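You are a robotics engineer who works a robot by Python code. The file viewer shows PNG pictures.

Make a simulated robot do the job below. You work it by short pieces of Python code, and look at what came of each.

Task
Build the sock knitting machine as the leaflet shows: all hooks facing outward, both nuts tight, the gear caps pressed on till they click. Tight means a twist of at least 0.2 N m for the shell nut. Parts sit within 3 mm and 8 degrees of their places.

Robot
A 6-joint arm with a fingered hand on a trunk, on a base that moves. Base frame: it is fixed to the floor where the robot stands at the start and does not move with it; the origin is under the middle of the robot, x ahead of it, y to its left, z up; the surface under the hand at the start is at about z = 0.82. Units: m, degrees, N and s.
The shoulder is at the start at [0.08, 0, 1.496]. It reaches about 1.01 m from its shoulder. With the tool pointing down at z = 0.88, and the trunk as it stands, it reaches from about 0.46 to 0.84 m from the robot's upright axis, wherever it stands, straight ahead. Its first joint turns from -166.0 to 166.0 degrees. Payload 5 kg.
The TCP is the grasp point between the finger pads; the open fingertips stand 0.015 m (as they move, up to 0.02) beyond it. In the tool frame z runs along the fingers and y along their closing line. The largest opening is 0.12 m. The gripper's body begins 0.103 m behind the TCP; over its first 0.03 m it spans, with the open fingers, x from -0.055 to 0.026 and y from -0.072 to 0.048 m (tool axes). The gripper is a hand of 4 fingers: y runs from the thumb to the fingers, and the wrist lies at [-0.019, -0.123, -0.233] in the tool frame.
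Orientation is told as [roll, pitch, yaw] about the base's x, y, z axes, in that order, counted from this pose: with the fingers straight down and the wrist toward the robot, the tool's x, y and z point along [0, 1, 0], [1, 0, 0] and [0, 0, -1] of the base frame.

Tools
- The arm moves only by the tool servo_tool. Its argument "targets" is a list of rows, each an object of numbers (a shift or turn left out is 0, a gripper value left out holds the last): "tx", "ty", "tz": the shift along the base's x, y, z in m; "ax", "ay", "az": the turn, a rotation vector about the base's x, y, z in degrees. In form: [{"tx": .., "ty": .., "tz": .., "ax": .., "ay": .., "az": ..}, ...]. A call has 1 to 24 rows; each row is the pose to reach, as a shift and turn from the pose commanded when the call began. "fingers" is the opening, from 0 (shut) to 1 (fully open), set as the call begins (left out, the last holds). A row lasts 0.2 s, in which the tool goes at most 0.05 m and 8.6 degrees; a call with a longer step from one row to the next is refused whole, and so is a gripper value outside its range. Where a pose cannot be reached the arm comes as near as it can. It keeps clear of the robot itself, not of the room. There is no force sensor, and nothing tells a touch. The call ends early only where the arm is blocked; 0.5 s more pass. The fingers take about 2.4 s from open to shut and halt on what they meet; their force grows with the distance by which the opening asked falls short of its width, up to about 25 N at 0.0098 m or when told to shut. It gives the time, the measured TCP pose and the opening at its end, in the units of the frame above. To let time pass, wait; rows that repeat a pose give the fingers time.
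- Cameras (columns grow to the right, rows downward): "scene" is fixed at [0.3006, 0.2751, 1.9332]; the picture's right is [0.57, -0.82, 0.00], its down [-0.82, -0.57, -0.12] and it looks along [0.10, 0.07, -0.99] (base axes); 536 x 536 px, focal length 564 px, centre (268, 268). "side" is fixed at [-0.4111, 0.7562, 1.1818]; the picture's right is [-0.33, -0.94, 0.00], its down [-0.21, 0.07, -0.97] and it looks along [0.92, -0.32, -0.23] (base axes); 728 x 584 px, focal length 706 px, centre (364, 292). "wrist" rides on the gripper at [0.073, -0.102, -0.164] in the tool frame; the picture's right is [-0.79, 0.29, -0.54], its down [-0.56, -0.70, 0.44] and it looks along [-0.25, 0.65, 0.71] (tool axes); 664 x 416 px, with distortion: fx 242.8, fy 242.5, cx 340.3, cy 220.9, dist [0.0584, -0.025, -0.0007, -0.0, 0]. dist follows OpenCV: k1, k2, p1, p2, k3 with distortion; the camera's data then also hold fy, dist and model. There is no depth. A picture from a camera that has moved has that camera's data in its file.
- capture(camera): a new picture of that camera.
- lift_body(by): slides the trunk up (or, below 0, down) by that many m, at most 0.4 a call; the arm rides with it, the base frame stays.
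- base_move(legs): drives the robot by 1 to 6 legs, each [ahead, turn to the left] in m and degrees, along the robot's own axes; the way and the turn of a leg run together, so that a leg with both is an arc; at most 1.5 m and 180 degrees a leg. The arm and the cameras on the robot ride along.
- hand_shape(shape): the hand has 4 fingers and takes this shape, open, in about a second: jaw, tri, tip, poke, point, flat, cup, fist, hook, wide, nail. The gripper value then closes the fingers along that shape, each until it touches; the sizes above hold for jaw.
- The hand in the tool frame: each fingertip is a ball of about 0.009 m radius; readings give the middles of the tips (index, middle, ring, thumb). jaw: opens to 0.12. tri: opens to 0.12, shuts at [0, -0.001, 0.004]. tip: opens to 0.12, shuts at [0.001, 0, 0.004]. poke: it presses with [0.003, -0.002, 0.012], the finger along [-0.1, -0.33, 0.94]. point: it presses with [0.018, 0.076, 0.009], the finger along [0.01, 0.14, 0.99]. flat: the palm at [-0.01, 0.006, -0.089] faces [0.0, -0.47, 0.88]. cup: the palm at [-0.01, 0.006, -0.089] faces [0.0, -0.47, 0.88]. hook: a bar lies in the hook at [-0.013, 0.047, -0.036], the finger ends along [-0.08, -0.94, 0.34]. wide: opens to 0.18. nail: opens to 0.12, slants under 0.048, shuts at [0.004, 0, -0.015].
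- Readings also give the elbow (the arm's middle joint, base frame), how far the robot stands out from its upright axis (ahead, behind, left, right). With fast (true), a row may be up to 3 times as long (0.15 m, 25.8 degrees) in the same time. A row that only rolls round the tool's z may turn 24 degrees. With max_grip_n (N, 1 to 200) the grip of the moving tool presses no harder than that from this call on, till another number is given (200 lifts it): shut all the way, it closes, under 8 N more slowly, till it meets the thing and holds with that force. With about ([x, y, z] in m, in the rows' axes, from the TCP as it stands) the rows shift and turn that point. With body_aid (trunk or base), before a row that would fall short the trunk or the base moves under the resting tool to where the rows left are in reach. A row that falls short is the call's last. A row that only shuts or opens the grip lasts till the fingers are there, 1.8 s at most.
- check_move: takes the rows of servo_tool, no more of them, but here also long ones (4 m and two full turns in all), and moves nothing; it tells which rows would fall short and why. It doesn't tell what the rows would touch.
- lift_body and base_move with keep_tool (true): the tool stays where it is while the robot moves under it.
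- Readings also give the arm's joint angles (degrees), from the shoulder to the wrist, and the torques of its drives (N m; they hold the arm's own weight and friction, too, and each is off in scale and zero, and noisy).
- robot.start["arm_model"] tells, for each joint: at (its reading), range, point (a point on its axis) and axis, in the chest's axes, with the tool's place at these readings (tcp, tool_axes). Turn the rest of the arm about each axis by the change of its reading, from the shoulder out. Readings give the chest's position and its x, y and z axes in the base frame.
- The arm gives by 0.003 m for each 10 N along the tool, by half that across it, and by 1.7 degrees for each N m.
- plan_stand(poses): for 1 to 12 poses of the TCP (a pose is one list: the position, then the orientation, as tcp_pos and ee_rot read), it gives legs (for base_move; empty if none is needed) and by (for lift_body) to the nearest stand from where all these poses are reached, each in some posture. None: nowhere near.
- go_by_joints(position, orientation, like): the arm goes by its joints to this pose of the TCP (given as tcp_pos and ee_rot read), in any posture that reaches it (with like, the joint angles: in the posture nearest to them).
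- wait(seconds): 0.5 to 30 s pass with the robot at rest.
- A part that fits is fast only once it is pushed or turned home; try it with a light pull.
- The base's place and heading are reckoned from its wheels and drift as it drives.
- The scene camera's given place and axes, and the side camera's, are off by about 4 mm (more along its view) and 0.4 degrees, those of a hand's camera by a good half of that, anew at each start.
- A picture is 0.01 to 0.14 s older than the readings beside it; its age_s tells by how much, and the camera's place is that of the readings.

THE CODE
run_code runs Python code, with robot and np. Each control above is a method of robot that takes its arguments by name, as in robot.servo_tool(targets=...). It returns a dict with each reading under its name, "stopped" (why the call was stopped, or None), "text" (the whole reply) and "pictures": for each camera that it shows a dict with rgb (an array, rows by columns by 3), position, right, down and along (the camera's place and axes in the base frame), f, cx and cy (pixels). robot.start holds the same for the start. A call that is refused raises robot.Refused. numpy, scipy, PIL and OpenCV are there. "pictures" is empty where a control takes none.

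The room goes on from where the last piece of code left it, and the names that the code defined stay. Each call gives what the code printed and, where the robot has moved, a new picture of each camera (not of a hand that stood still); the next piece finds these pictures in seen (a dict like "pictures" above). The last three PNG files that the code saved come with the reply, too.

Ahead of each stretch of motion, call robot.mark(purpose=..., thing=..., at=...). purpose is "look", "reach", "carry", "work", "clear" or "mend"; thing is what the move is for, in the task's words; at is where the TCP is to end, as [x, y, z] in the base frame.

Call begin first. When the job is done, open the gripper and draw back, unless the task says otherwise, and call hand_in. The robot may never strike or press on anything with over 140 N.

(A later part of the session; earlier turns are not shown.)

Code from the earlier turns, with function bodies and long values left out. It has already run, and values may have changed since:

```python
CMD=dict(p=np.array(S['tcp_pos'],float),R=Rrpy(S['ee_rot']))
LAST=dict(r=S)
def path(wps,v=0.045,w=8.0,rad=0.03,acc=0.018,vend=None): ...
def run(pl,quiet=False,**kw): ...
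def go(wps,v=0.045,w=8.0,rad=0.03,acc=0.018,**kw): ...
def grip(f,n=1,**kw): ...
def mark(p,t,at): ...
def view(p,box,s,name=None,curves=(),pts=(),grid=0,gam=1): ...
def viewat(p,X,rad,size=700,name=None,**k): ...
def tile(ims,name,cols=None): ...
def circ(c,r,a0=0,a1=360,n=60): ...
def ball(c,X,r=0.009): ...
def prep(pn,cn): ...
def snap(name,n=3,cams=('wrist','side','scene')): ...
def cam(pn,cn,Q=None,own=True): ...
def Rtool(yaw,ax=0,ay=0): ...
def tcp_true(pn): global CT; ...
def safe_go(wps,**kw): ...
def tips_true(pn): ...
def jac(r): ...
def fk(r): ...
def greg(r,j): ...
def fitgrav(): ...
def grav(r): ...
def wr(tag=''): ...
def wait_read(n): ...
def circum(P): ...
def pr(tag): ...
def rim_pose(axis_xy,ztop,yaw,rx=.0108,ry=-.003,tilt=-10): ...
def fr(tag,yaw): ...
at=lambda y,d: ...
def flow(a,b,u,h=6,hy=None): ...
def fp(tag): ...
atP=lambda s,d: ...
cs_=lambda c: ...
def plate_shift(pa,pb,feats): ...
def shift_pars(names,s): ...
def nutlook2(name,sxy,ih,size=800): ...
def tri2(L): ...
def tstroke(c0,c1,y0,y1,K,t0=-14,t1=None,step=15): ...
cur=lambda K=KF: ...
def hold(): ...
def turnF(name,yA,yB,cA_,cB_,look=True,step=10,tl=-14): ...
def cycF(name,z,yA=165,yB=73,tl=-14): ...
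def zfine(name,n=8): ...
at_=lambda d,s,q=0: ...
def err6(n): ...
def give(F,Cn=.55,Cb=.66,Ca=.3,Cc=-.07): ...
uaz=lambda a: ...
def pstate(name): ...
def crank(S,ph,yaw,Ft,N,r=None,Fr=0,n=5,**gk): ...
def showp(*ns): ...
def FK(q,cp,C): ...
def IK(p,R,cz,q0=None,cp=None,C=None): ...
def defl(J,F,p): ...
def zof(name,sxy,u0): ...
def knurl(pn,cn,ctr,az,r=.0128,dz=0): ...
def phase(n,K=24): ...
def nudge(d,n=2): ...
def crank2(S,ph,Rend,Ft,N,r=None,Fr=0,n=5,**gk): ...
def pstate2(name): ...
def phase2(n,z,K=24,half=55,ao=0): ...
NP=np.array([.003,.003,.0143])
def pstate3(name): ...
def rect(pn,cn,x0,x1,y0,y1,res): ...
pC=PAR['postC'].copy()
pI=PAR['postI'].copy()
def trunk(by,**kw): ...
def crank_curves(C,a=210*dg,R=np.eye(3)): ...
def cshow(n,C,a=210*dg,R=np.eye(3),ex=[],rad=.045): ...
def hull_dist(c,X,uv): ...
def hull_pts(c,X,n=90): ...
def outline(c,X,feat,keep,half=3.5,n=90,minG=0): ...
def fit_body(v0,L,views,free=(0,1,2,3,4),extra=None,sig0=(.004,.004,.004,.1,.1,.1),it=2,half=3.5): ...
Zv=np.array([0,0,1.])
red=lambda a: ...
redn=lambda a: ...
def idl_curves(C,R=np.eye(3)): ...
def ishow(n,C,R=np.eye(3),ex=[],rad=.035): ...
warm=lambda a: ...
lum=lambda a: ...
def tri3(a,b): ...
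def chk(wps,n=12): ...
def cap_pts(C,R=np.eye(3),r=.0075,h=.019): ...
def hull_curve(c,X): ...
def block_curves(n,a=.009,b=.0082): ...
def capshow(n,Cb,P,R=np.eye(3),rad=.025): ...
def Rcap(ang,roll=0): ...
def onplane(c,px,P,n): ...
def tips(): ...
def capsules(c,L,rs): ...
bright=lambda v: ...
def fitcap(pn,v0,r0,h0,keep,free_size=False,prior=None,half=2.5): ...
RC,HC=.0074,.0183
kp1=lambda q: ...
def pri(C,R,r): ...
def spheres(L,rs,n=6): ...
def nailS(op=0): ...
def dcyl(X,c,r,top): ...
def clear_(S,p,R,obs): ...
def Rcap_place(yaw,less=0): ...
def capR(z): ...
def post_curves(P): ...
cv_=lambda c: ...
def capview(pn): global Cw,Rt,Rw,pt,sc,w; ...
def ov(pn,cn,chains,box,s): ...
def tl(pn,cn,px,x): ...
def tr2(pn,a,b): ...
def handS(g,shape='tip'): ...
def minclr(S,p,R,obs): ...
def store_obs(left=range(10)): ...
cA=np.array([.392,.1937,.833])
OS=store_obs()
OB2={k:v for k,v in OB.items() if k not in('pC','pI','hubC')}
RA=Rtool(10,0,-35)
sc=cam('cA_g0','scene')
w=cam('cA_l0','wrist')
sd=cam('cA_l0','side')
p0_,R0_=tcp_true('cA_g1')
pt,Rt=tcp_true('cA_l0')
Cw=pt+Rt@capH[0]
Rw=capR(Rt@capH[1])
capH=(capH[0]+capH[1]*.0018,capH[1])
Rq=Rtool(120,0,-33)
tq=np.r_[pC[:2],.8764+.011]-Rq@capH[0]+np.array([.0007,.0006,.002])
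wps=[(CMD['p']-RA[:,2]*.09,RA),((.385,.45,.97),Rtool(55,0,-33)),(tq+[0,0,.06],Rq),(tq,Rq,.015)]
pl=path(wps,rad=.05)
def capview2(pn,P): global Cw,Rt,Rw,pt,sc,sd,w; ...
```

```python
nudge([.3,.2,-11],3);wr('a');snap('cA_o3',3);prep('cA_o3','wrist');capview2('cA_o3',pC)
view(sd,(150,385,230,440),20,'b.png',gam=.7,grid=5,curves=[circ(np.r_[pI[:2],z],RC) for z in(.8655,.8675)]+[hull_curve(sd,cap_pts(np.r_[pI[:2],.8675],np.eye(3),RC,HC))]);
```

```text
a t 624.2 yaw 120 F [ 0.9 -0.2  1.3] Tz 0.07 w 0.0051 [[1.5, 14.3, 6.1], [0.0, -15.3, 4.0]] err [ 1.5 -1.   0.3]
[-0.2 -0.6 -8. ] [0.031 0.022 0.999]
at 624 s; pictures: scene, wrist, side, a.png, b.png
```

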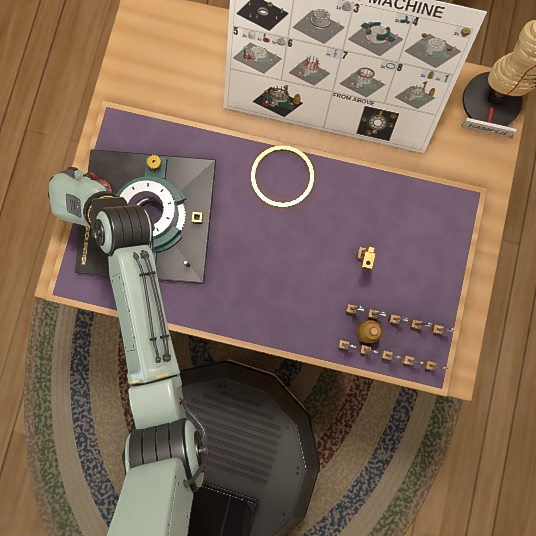

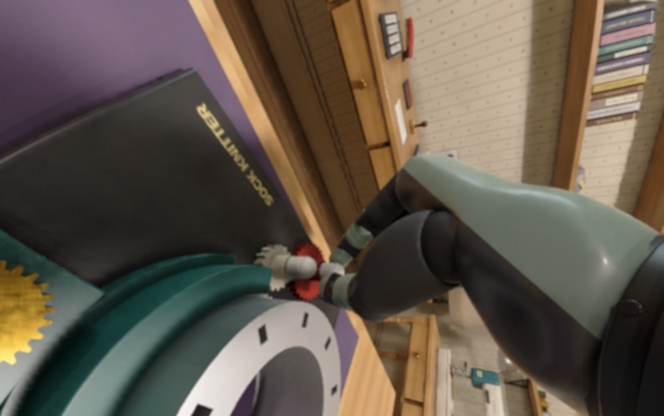

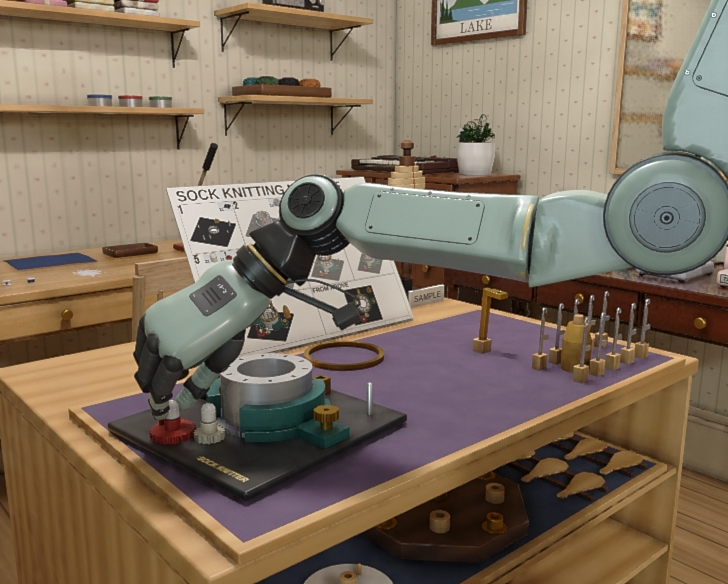

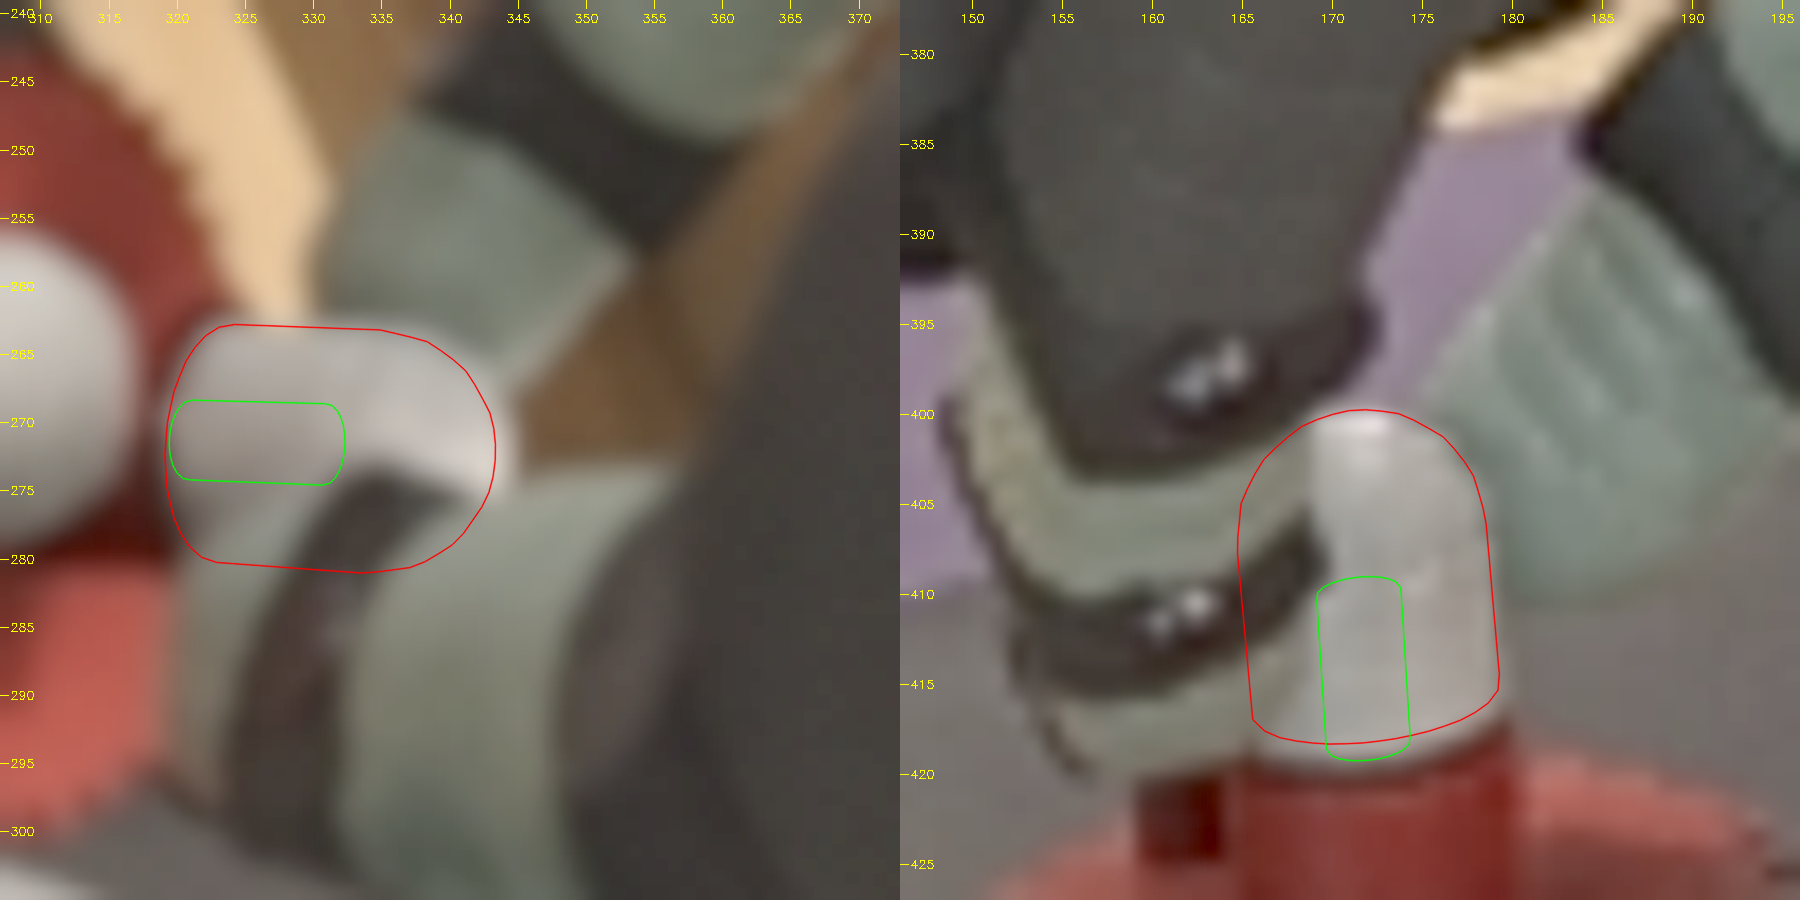

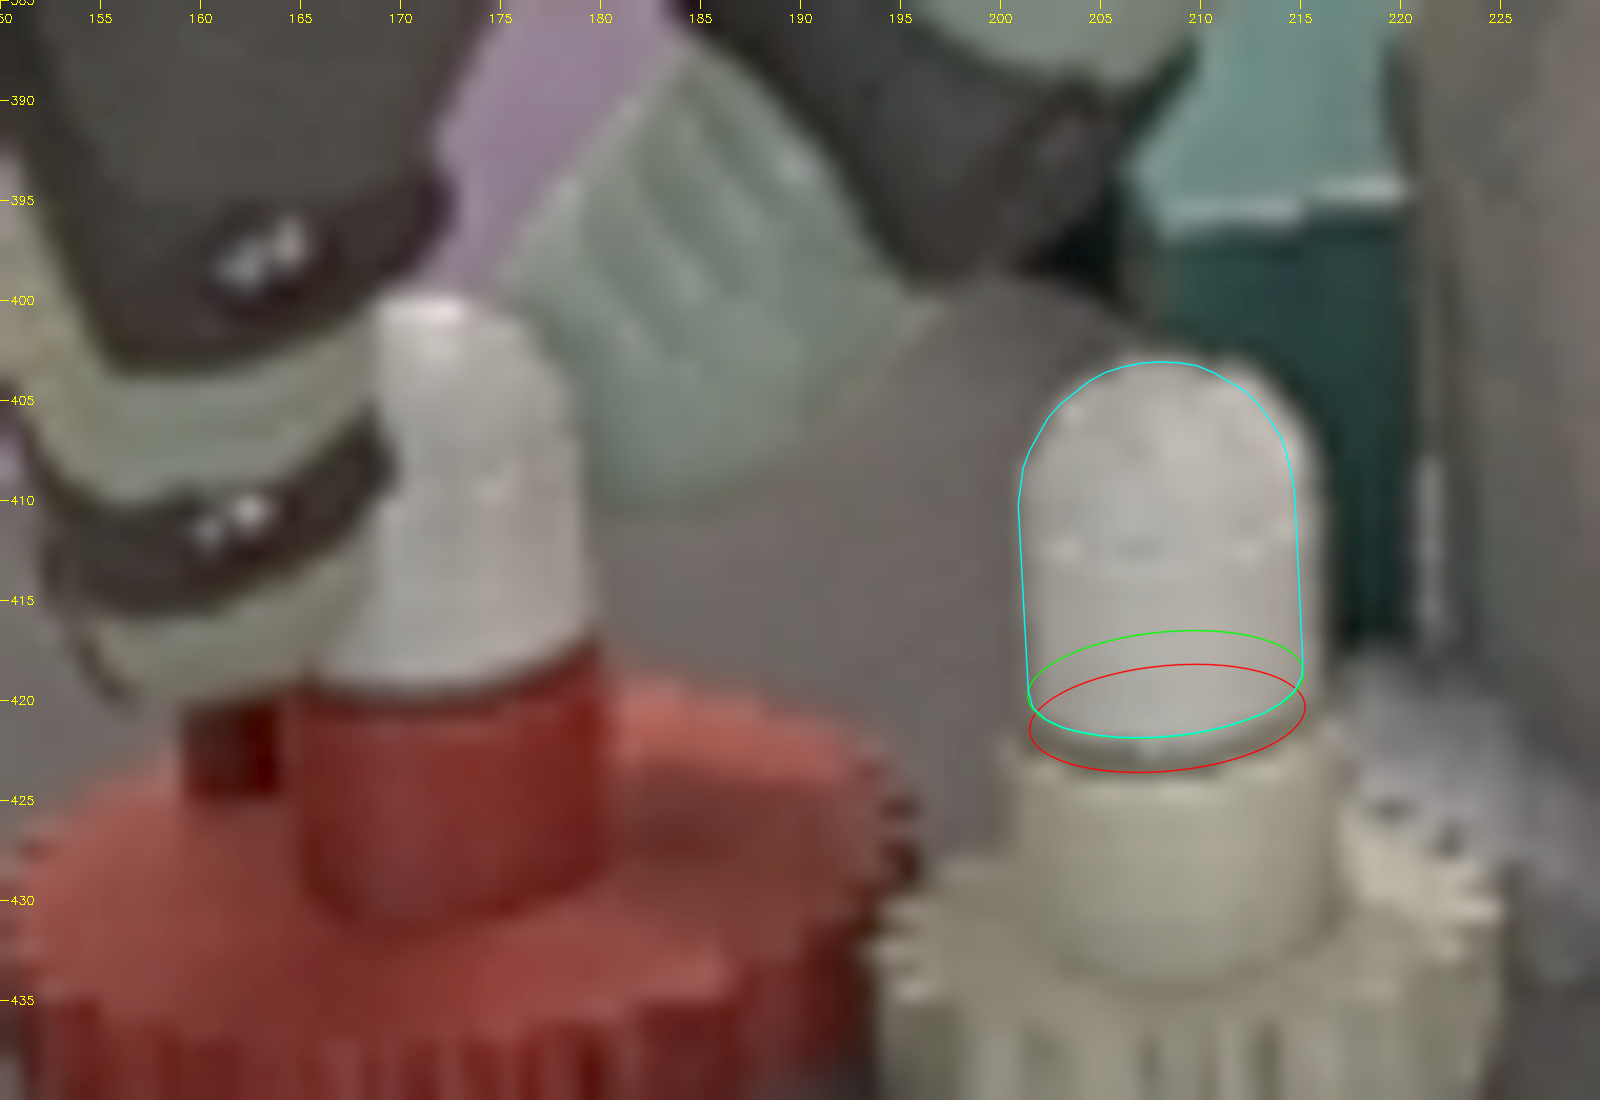

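```python
mark('work','gear cap',CMD['p']+[0,0,-.004])
z0=CMD['p'][2]
def Fz(tag):
    F,_=wr(tag);Fw=CMD['R']@F;print('   world F',np.round(Fw,1),'dz %.1f'%((CMD['p'][2]-z0)*1e3))
grip(0,1,max_grip_n=18,quiet=True);Fz('g')
nudge([0,0,-7],2);Fz('p1');snap('cA_p1',2,('wrist','side'))
tile([view(cam(k,'side'),(150,390,195,435),20,gam=.7,grid=5) for k in('cA_o3','cA_p1')],'a.png')
```

```text
g t 624.8 yaw 120 F [0.2 1.2 1.4] Tz 0.10 w 0.0045 [[1.5, 14.3, 6.1], [1.0, -11.8, 2.6]] err [ 1.8 -1.2  0.6]
   world F [-0.1  1.3 -1.3] dz 0.0
p1 t 625.7 yaw 120 F [2.3 1.5 8.6] Tz 0.17 w 0.0064 [[2.1, 13.1, 6.1], [-0.7, -13.2, 3.1]] err [-0.9 -0.1 -2.2]
   world F [ 1.6  2.6 -8.5] dz -7.0
at 626 s; pictures: scene, wrist, side, a.png
```

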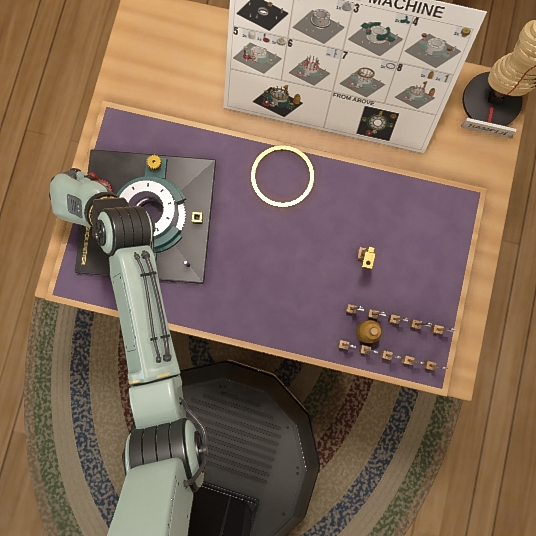

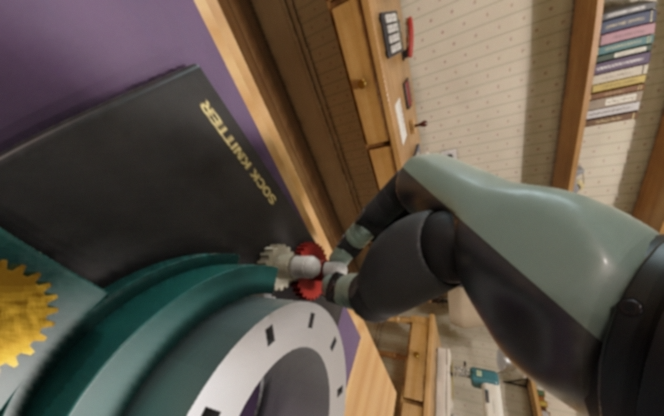

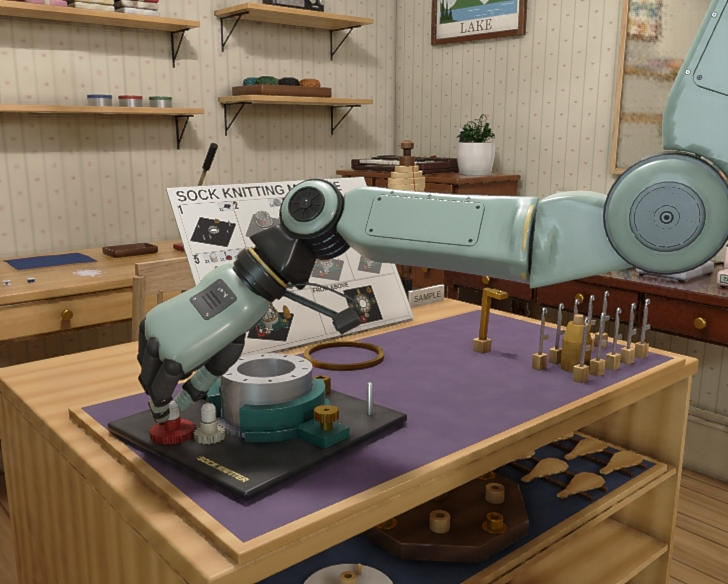

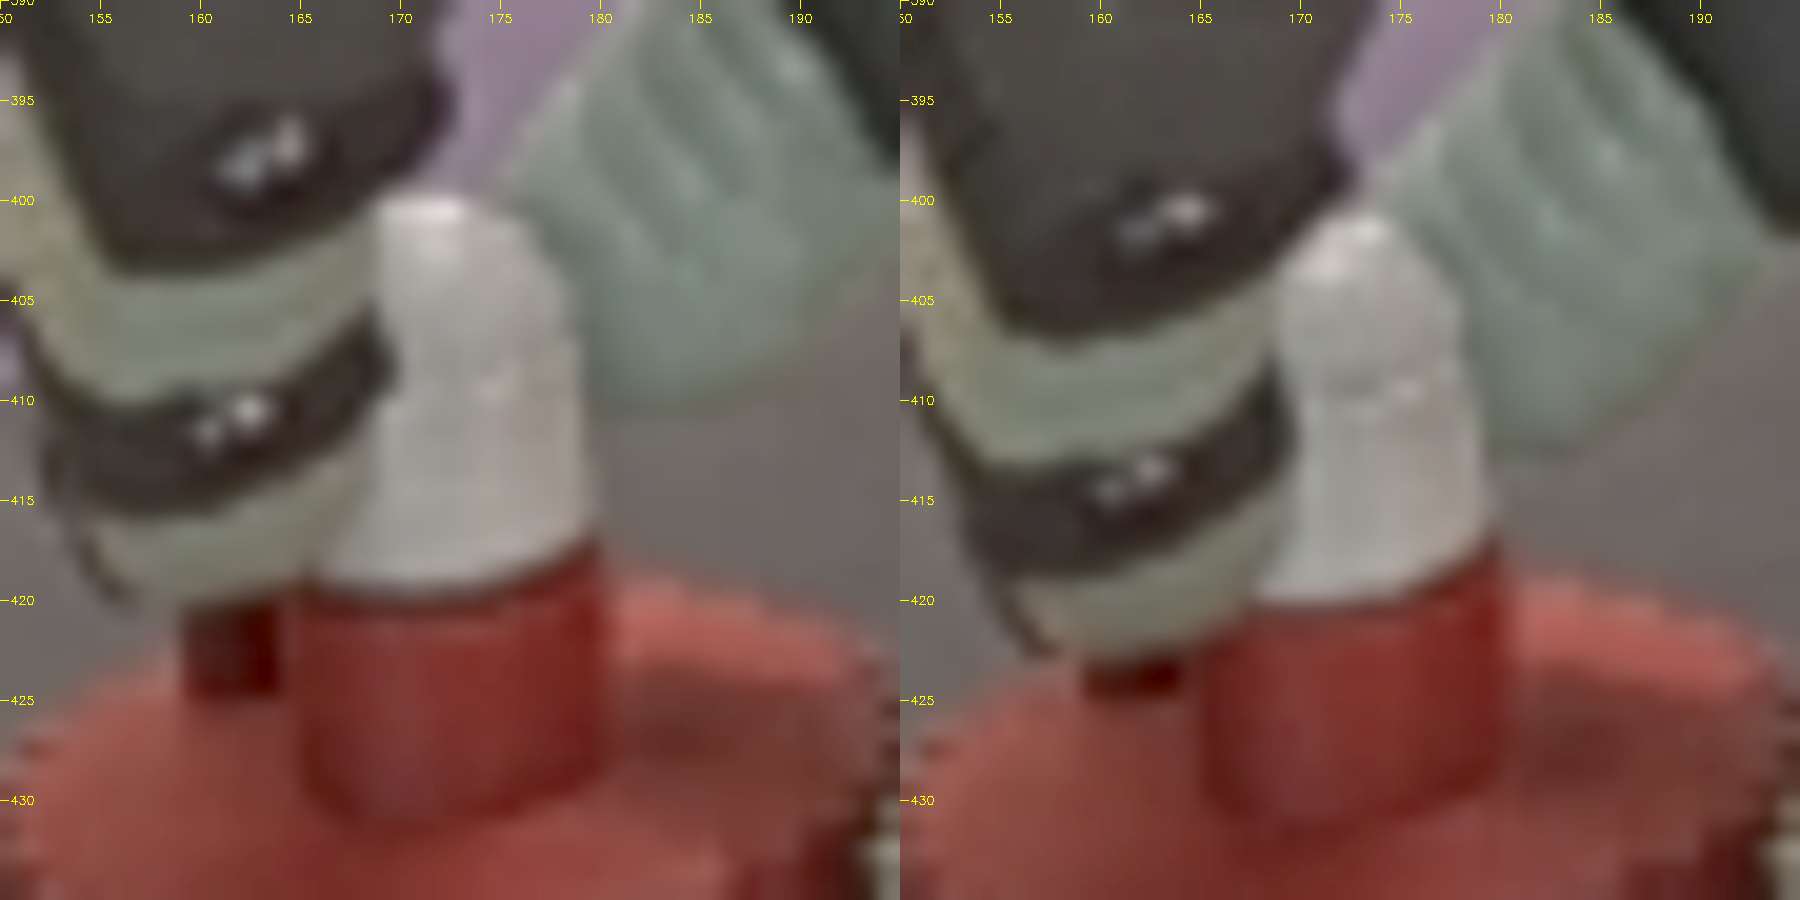

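```python
nudge([-.5,-.8,-7],2);Fz('p2');snap('cA_p2',2,('wrist','side'))
nudge([.5,.8,9],2);Fz('neutral');snap('cA_p3',2,('wrist','side'))
run([(CMD['p']+[0,0,.003*k],CMD['R']) for k in(1,2)],quiet=True,max_grip_n=5,fingers=0);Fz('pull');snap('cA_p4',2,('wrist','side'))
tile([view(cam(k,'side'),(152,390,190,435),16,gam=.7,grid=5) for k in('cA_p2','cA_p3','cA_p4')],'a.png')
```

```text
p2 t 626.4 yaw 120 F [ 6.2  2.  12.6] Tz 0.14 w 0.0065 [[1.9, 13.2, 5.6], [-2.0, -11.7, 2.9]] err [-3.8 -0.8 -5.4]
   world F [  0.4   2.6 -14. ] dz -14.0
neutral t 627.2 yaw 120 F [1.7 1.6 5.7] Tz 0.08 w 0.0064 [[1.9, 13.2, 5.6], [1.4, -12.1, 3.3]] err [ 0.6 -1.8  0.5]
   world F [ 0.7  2.2 -5.7] dz -5.0
pull t 628.0 yaw 120 F [0.4 1.2 1.6] Tz 0.03 w 0.007 [[1.9, 13.2, 5.6], [1.1, -14.1, 4.4]] err [ 1.5 -0.7  1.5]
   world F [-0.1  1.3 -1.5] dz 1.0
at 628 s; pictures: scene, wrist, side, a.png
```

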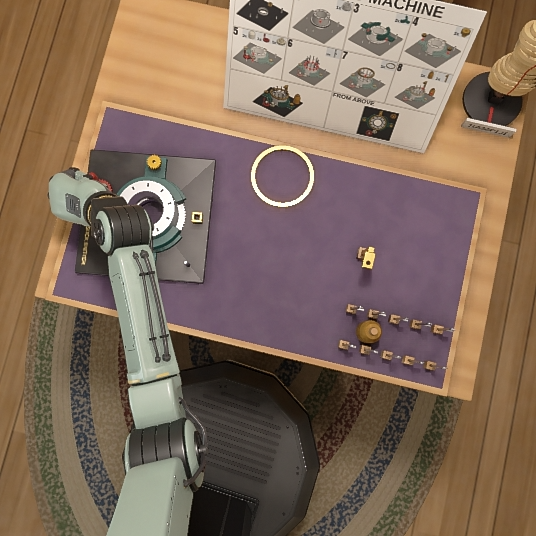

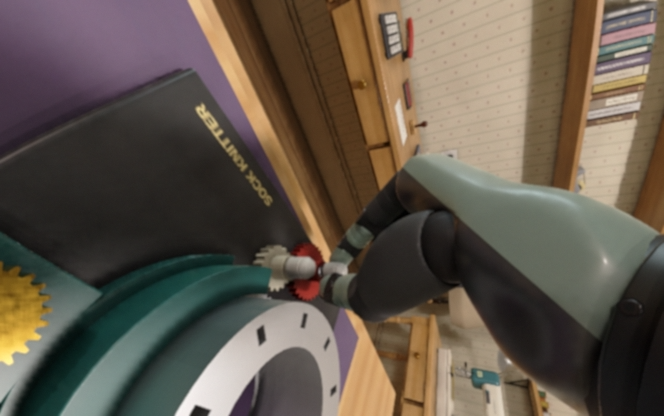

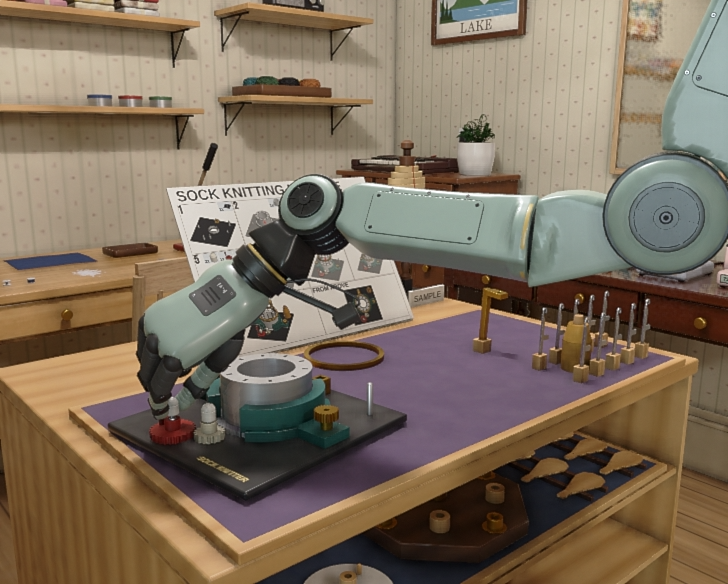

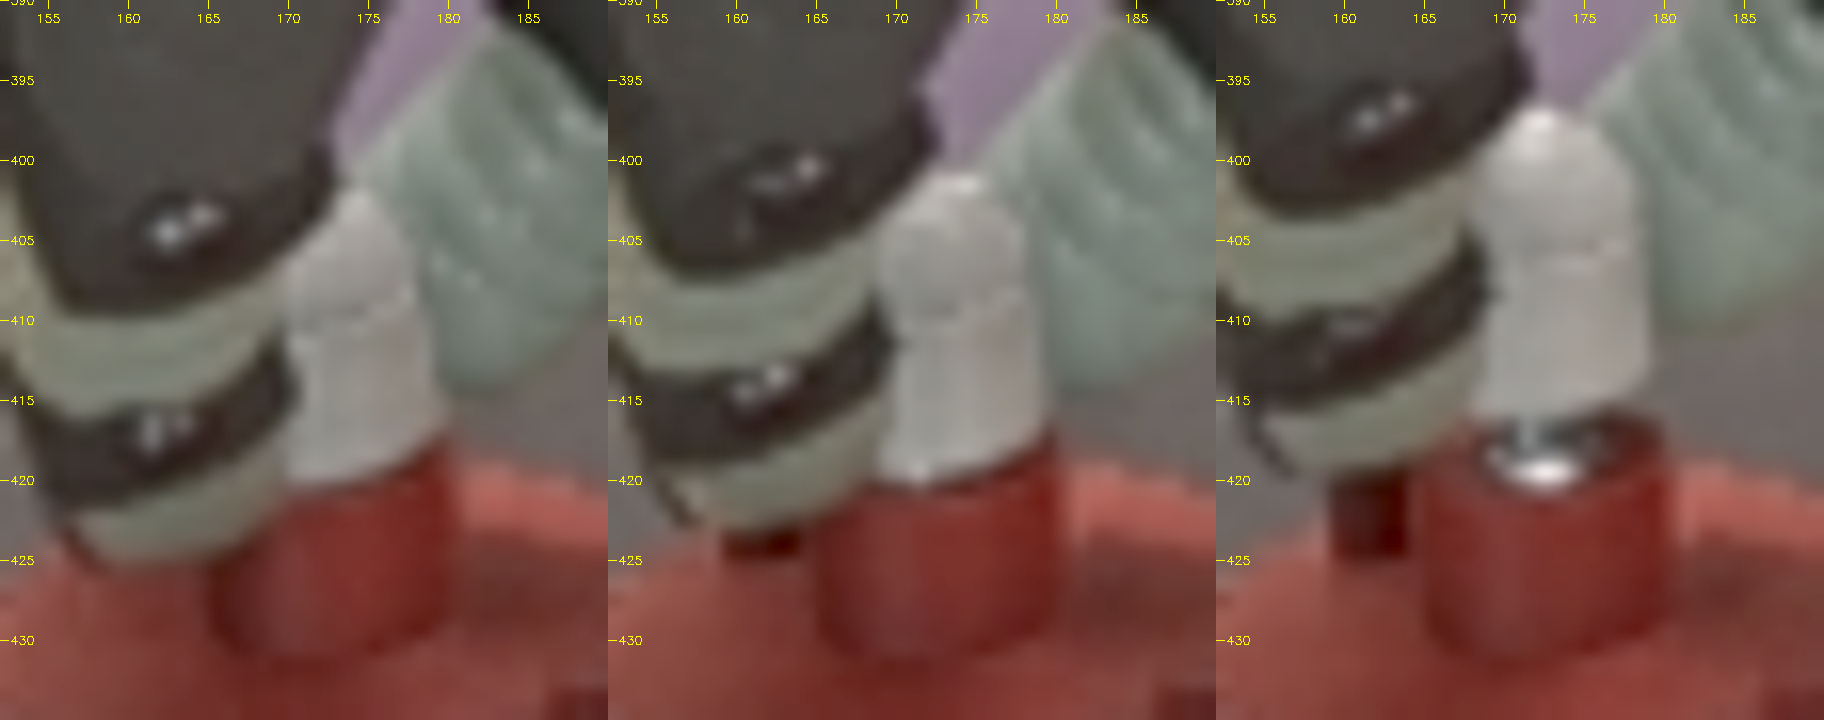

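```python
mark('work','gear cap',CMD['p']+[0,0,-.003])
run([(CMD['p']+[0,0,.0042*k],CMD['R']) for k in(1,2)],quiet=True,max_grip_n=4,fingers=0);tips()
capH=(capH[0]+capH[1]*.004,capH[1])
snap('cA_c1',3);prep('cA_c1','wrist');capview2('cA_c1',pC)
```

```text
t 628.7 gap 28.3 w 0.0055 [[2.5, 14.1, 6.1], [1.1, -14.1, 4.4]]
[ 0.6 -1.   2.6] [0.032 0.025 0.999]
at 629 s; pictures: scene, wrist, side, a.png
```

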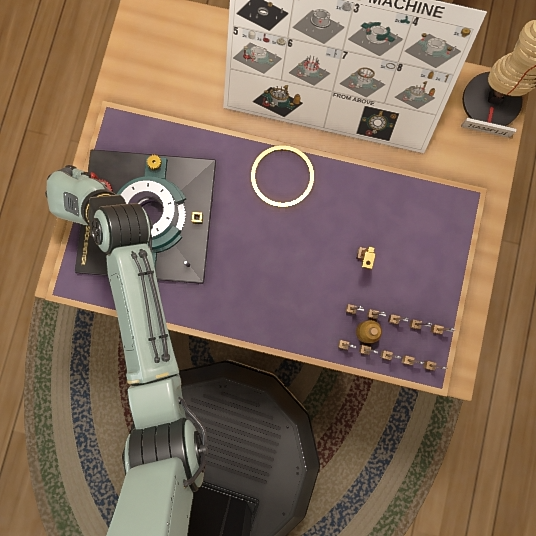

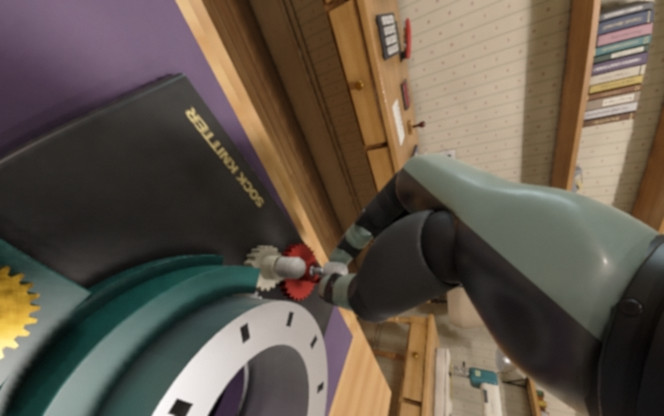

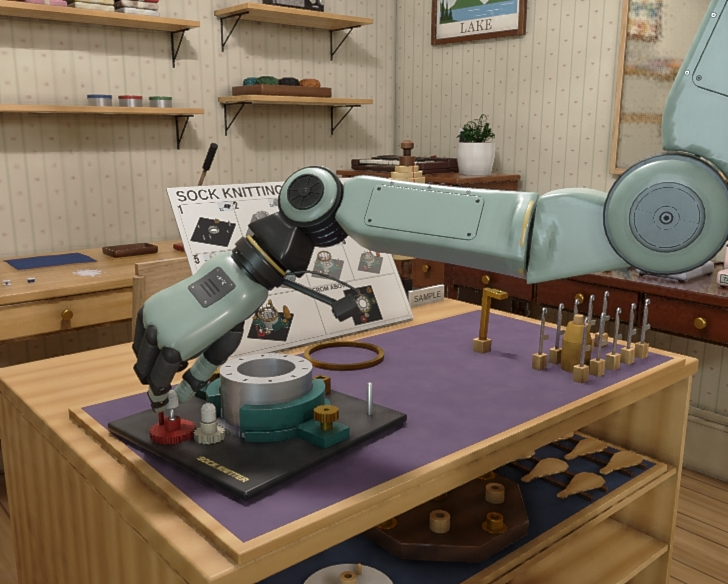

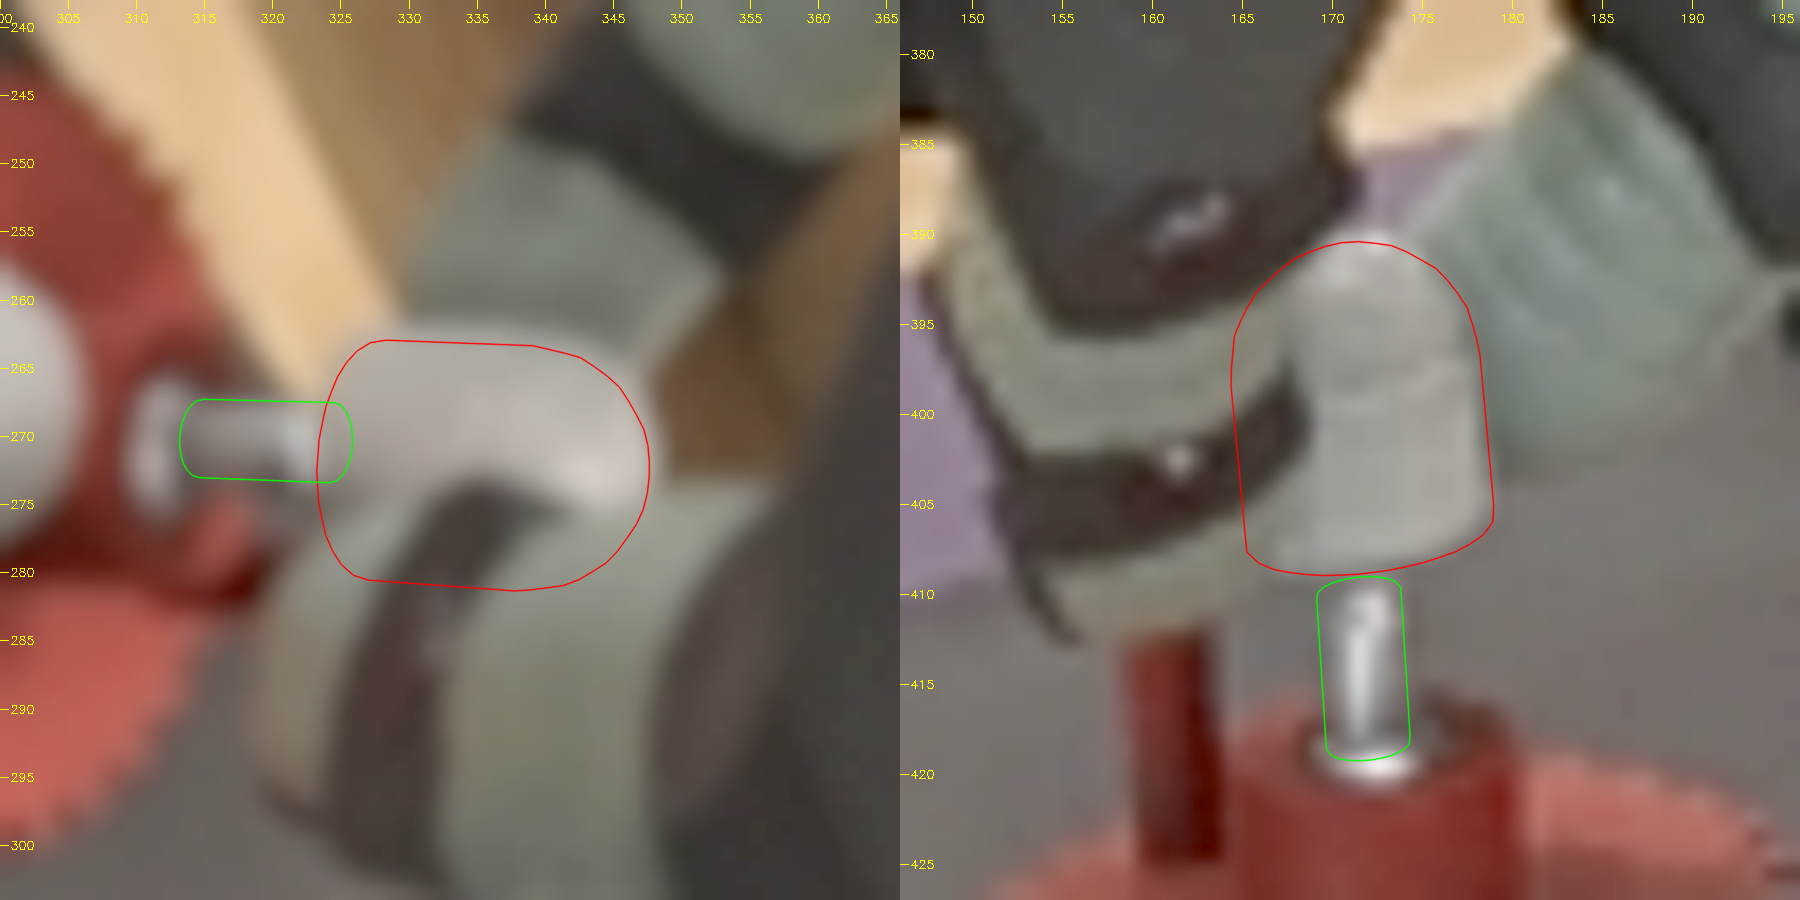

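```python
nudge([0,.2,-11],3);wr('a')
mark('clear','gear cap',np.r_[pC[:2],.93])
grip(.17,1,quiet=True)
Rk=Rtool(120,0,0);topA=np.r_[pC[:2],.8672+HC];topB=np.r_[pI[:2],.8672+HC]
hov=topA+[0,0,.030]-Rk@NP+np.array([.0005,.0005,.001])
go([(CMD['p']+[-.002,-.001,.025],CMD['R'],.012),(hov,Rk)],rad=.015,quiet=True)
LAST['r']=robot.hand_shape(shape='poke');print(LAST['r']['fingertips'])
snap('pk0',3);prep('pk0','wrist')
def pkview(pn,top):
    global w,sd,pt,Rt
    w=cam(pn,'wrist');sd=cam(pn,'side');pt,Rt=tcp_true(pn);T=tips_true(pn);print('nail-top',np.round((pt+Rt@NP-top)*1e3,1),'ball',np.round((T[0]-top)*1e3,1))
    tile([viewat(c_,top+[0,0,.008],.035,900,gam=.65,grid=5,curves=[hull_curve(c_,cap_pts(top-[0,0,HC],np.eye(3),RC,HC)),ball(c_,T[0]),ball(c_,pt+Rt@NP,.0005)]) for c_ in (w,sd)],'a.png')
pkview('pk0',topA)
```

```text
a t 629.6 yaw 120 F [-0.   0.7  0.5] Tz 0.13 w 0.0055 [[2.5, 14.1, 6.1], [1.1, -14.1, 4.4]] err [0.6 1.2 1.5]
[[0.0029, 0.007, 0.0054], [-0.0117, -0.0041, -0.0529], [-0.0324, -0.0089, -0.0581], [0.0127, 0.0009, -0.0458]]
nail-top [-0.3 -1.9 31.8] ball [-2.2  1.7 40.7]
at 635 s; pictures: scene, wrist, side, a.png
```

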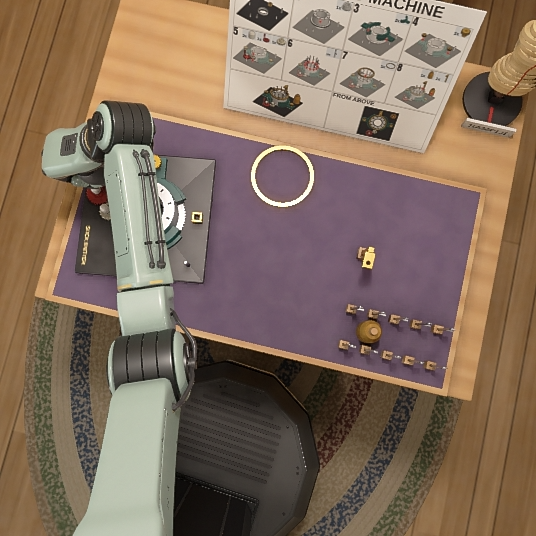

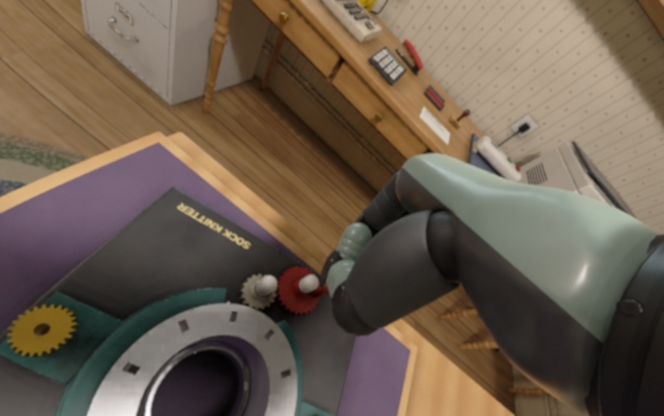

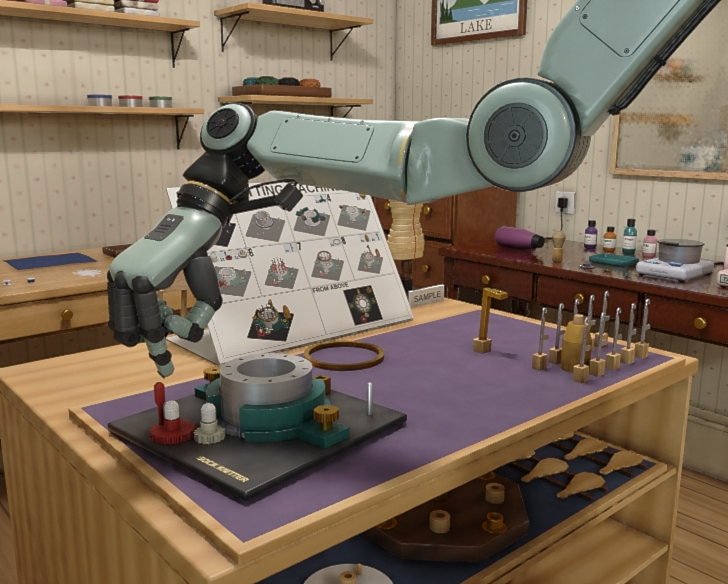

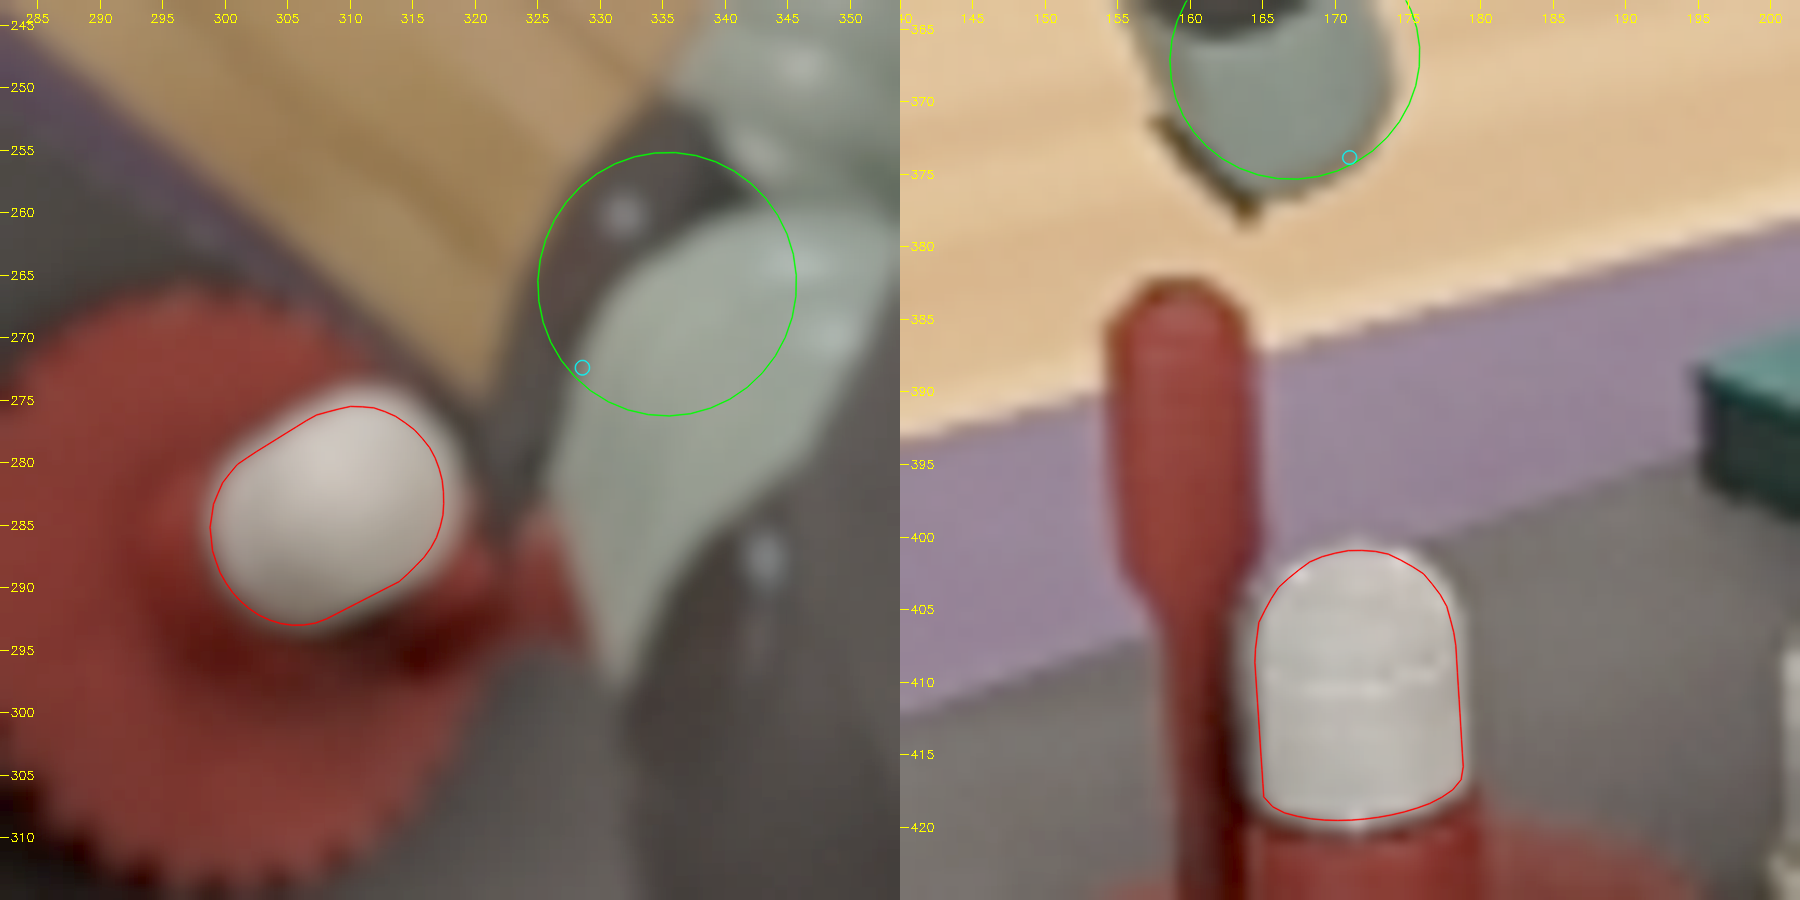

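```python
PK=np.array([.003,.002,.0143])
tg=topA+[0,0,.003]-Rk@PK+np.array([.0005,.001,.0005]);mark('reach','gear cap',tg)
go([(tg,Rk,.012)],fingers=0,max_grip_n=200);print(LAST['r']['fingertips'][0])
snap('pk1',3);prep('pk1','wrist');pkview('pk1',topA)
```

```text
t 636.2 tcp [0.345, 0.7131, 0.9006] [0.0, 0.2, 119.9] err mm [ 0.  -0.1 -2.7] deg [-0.17 -0.1  -0.1 ] w 0.0001 stop None
   q [-26.3, 32.2, 0.0, 57.2, 36.0, -81.4, -79.2] tq [-0.41, 23.23, 1.26, 9.89, 1.19, 0.01, 0.2] chest [-0.0782, 0.1875, 1.5016]
[0.0039, 0.0012, 0.0038]
nail-top [0.7 0.8 1.4] ball [ 0.8 -1.1 11.9]
at 636 s; pictures: scene, wrist, side, a.png
```

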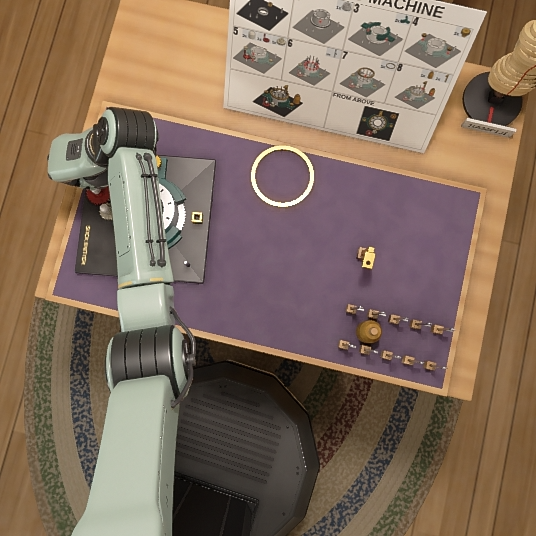

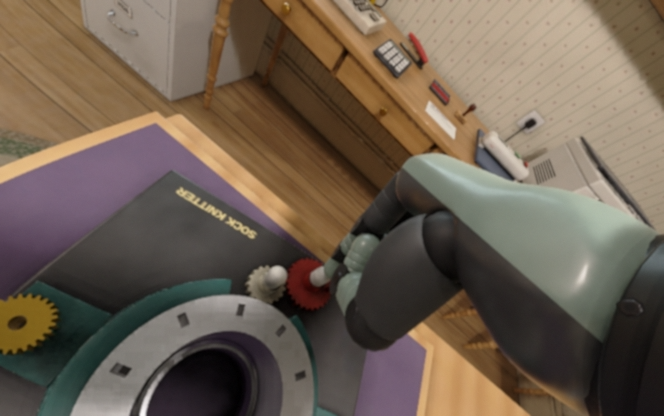

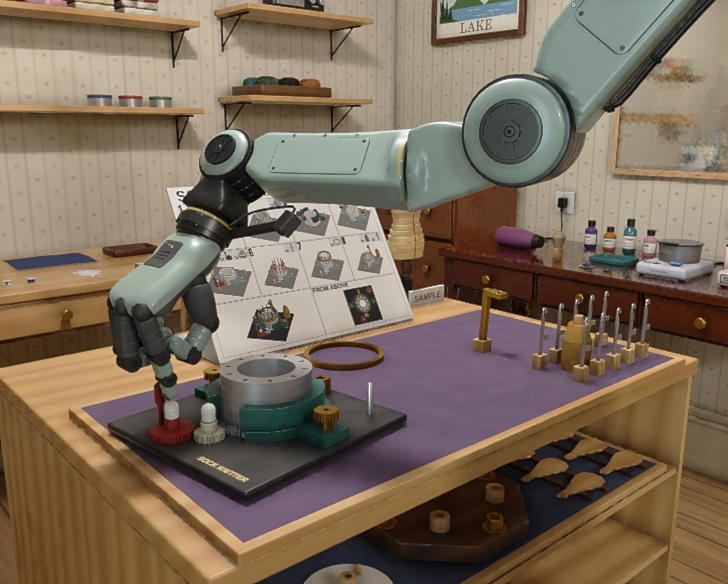

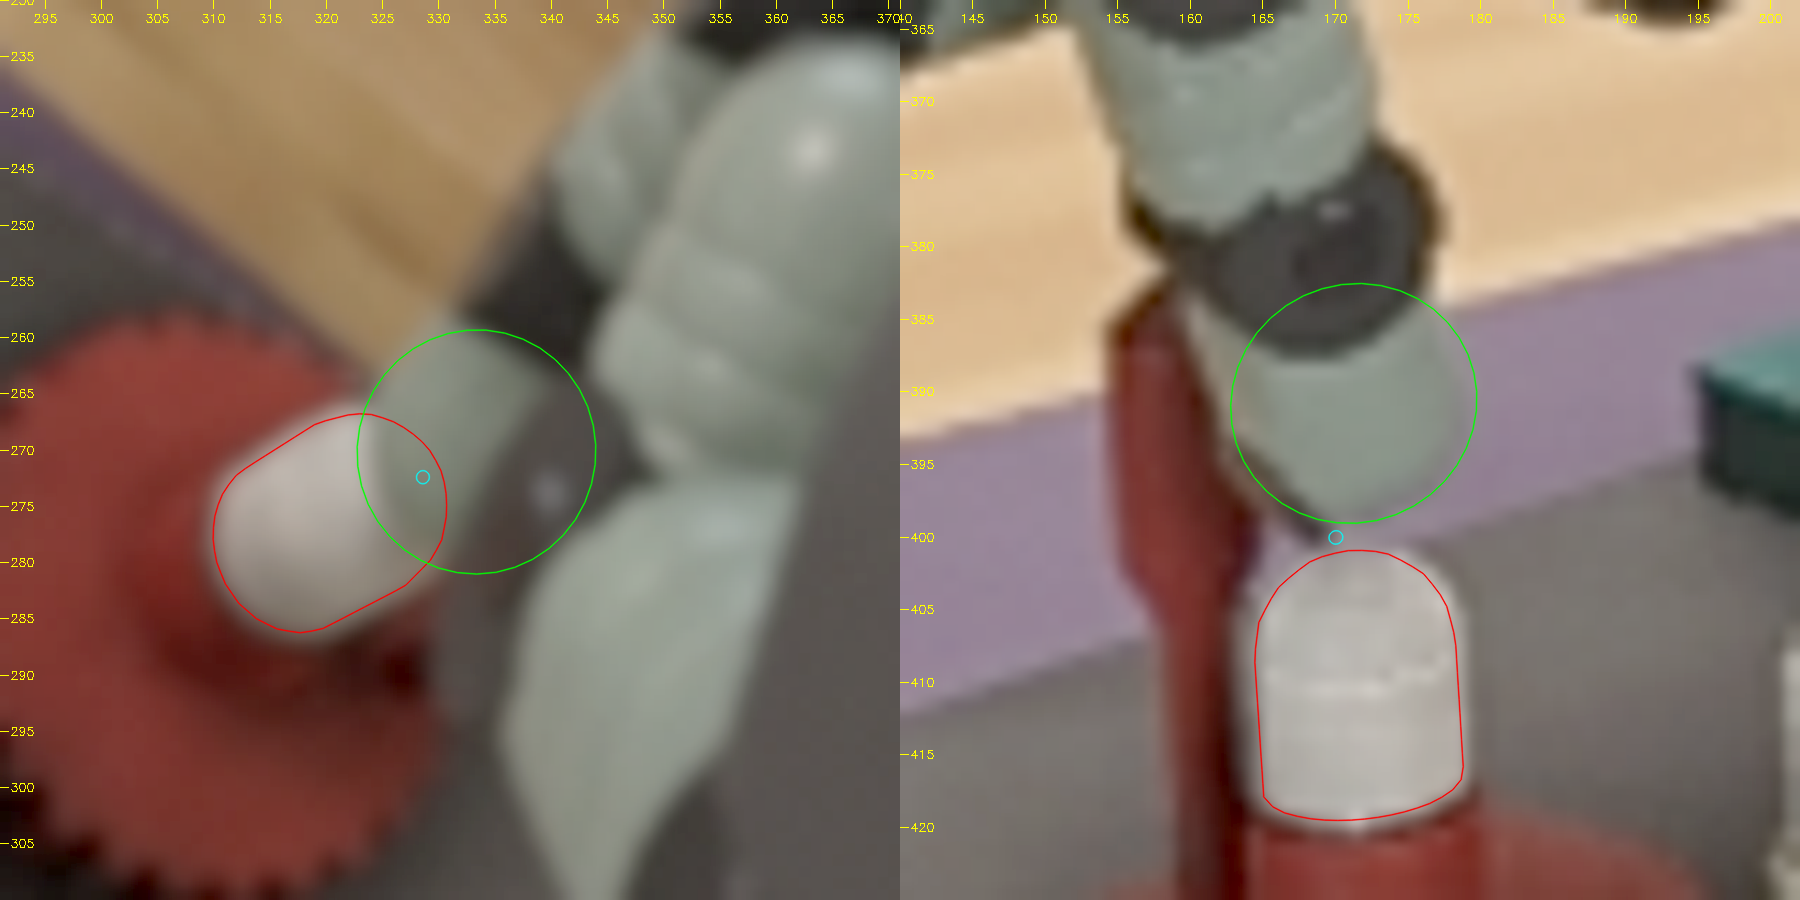

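```python
mark('work','gear cap',CMD['p']+[0,0,-.003]);z0=CMD['p'][2]
nudge([0,0,-16],4);Fz('press');snap('pk2',1,('wrist','side'))
nudge([0,0,23],3);snap('pk3',1,('wrist','side'))
tile([view(cam(k,'side'),(155,380,190,430),17,gam=.7,grid=5) for k in('pk1','pk2','pk3')],'a.png')
```

```text
press t 637.3 yaw 120 F [-2.7 -1.8 18.9] Tz 0.05 w 0.0001 [[4.2, 0.2, 3.9], [8.9, -4.0, -48.6]] err [ 0.8  2.6 -7.8]
   world F [  3.2  -0.3 -18.9] dz -16.0
at 638 s; pictures: scene, wrist, side, a.png
```

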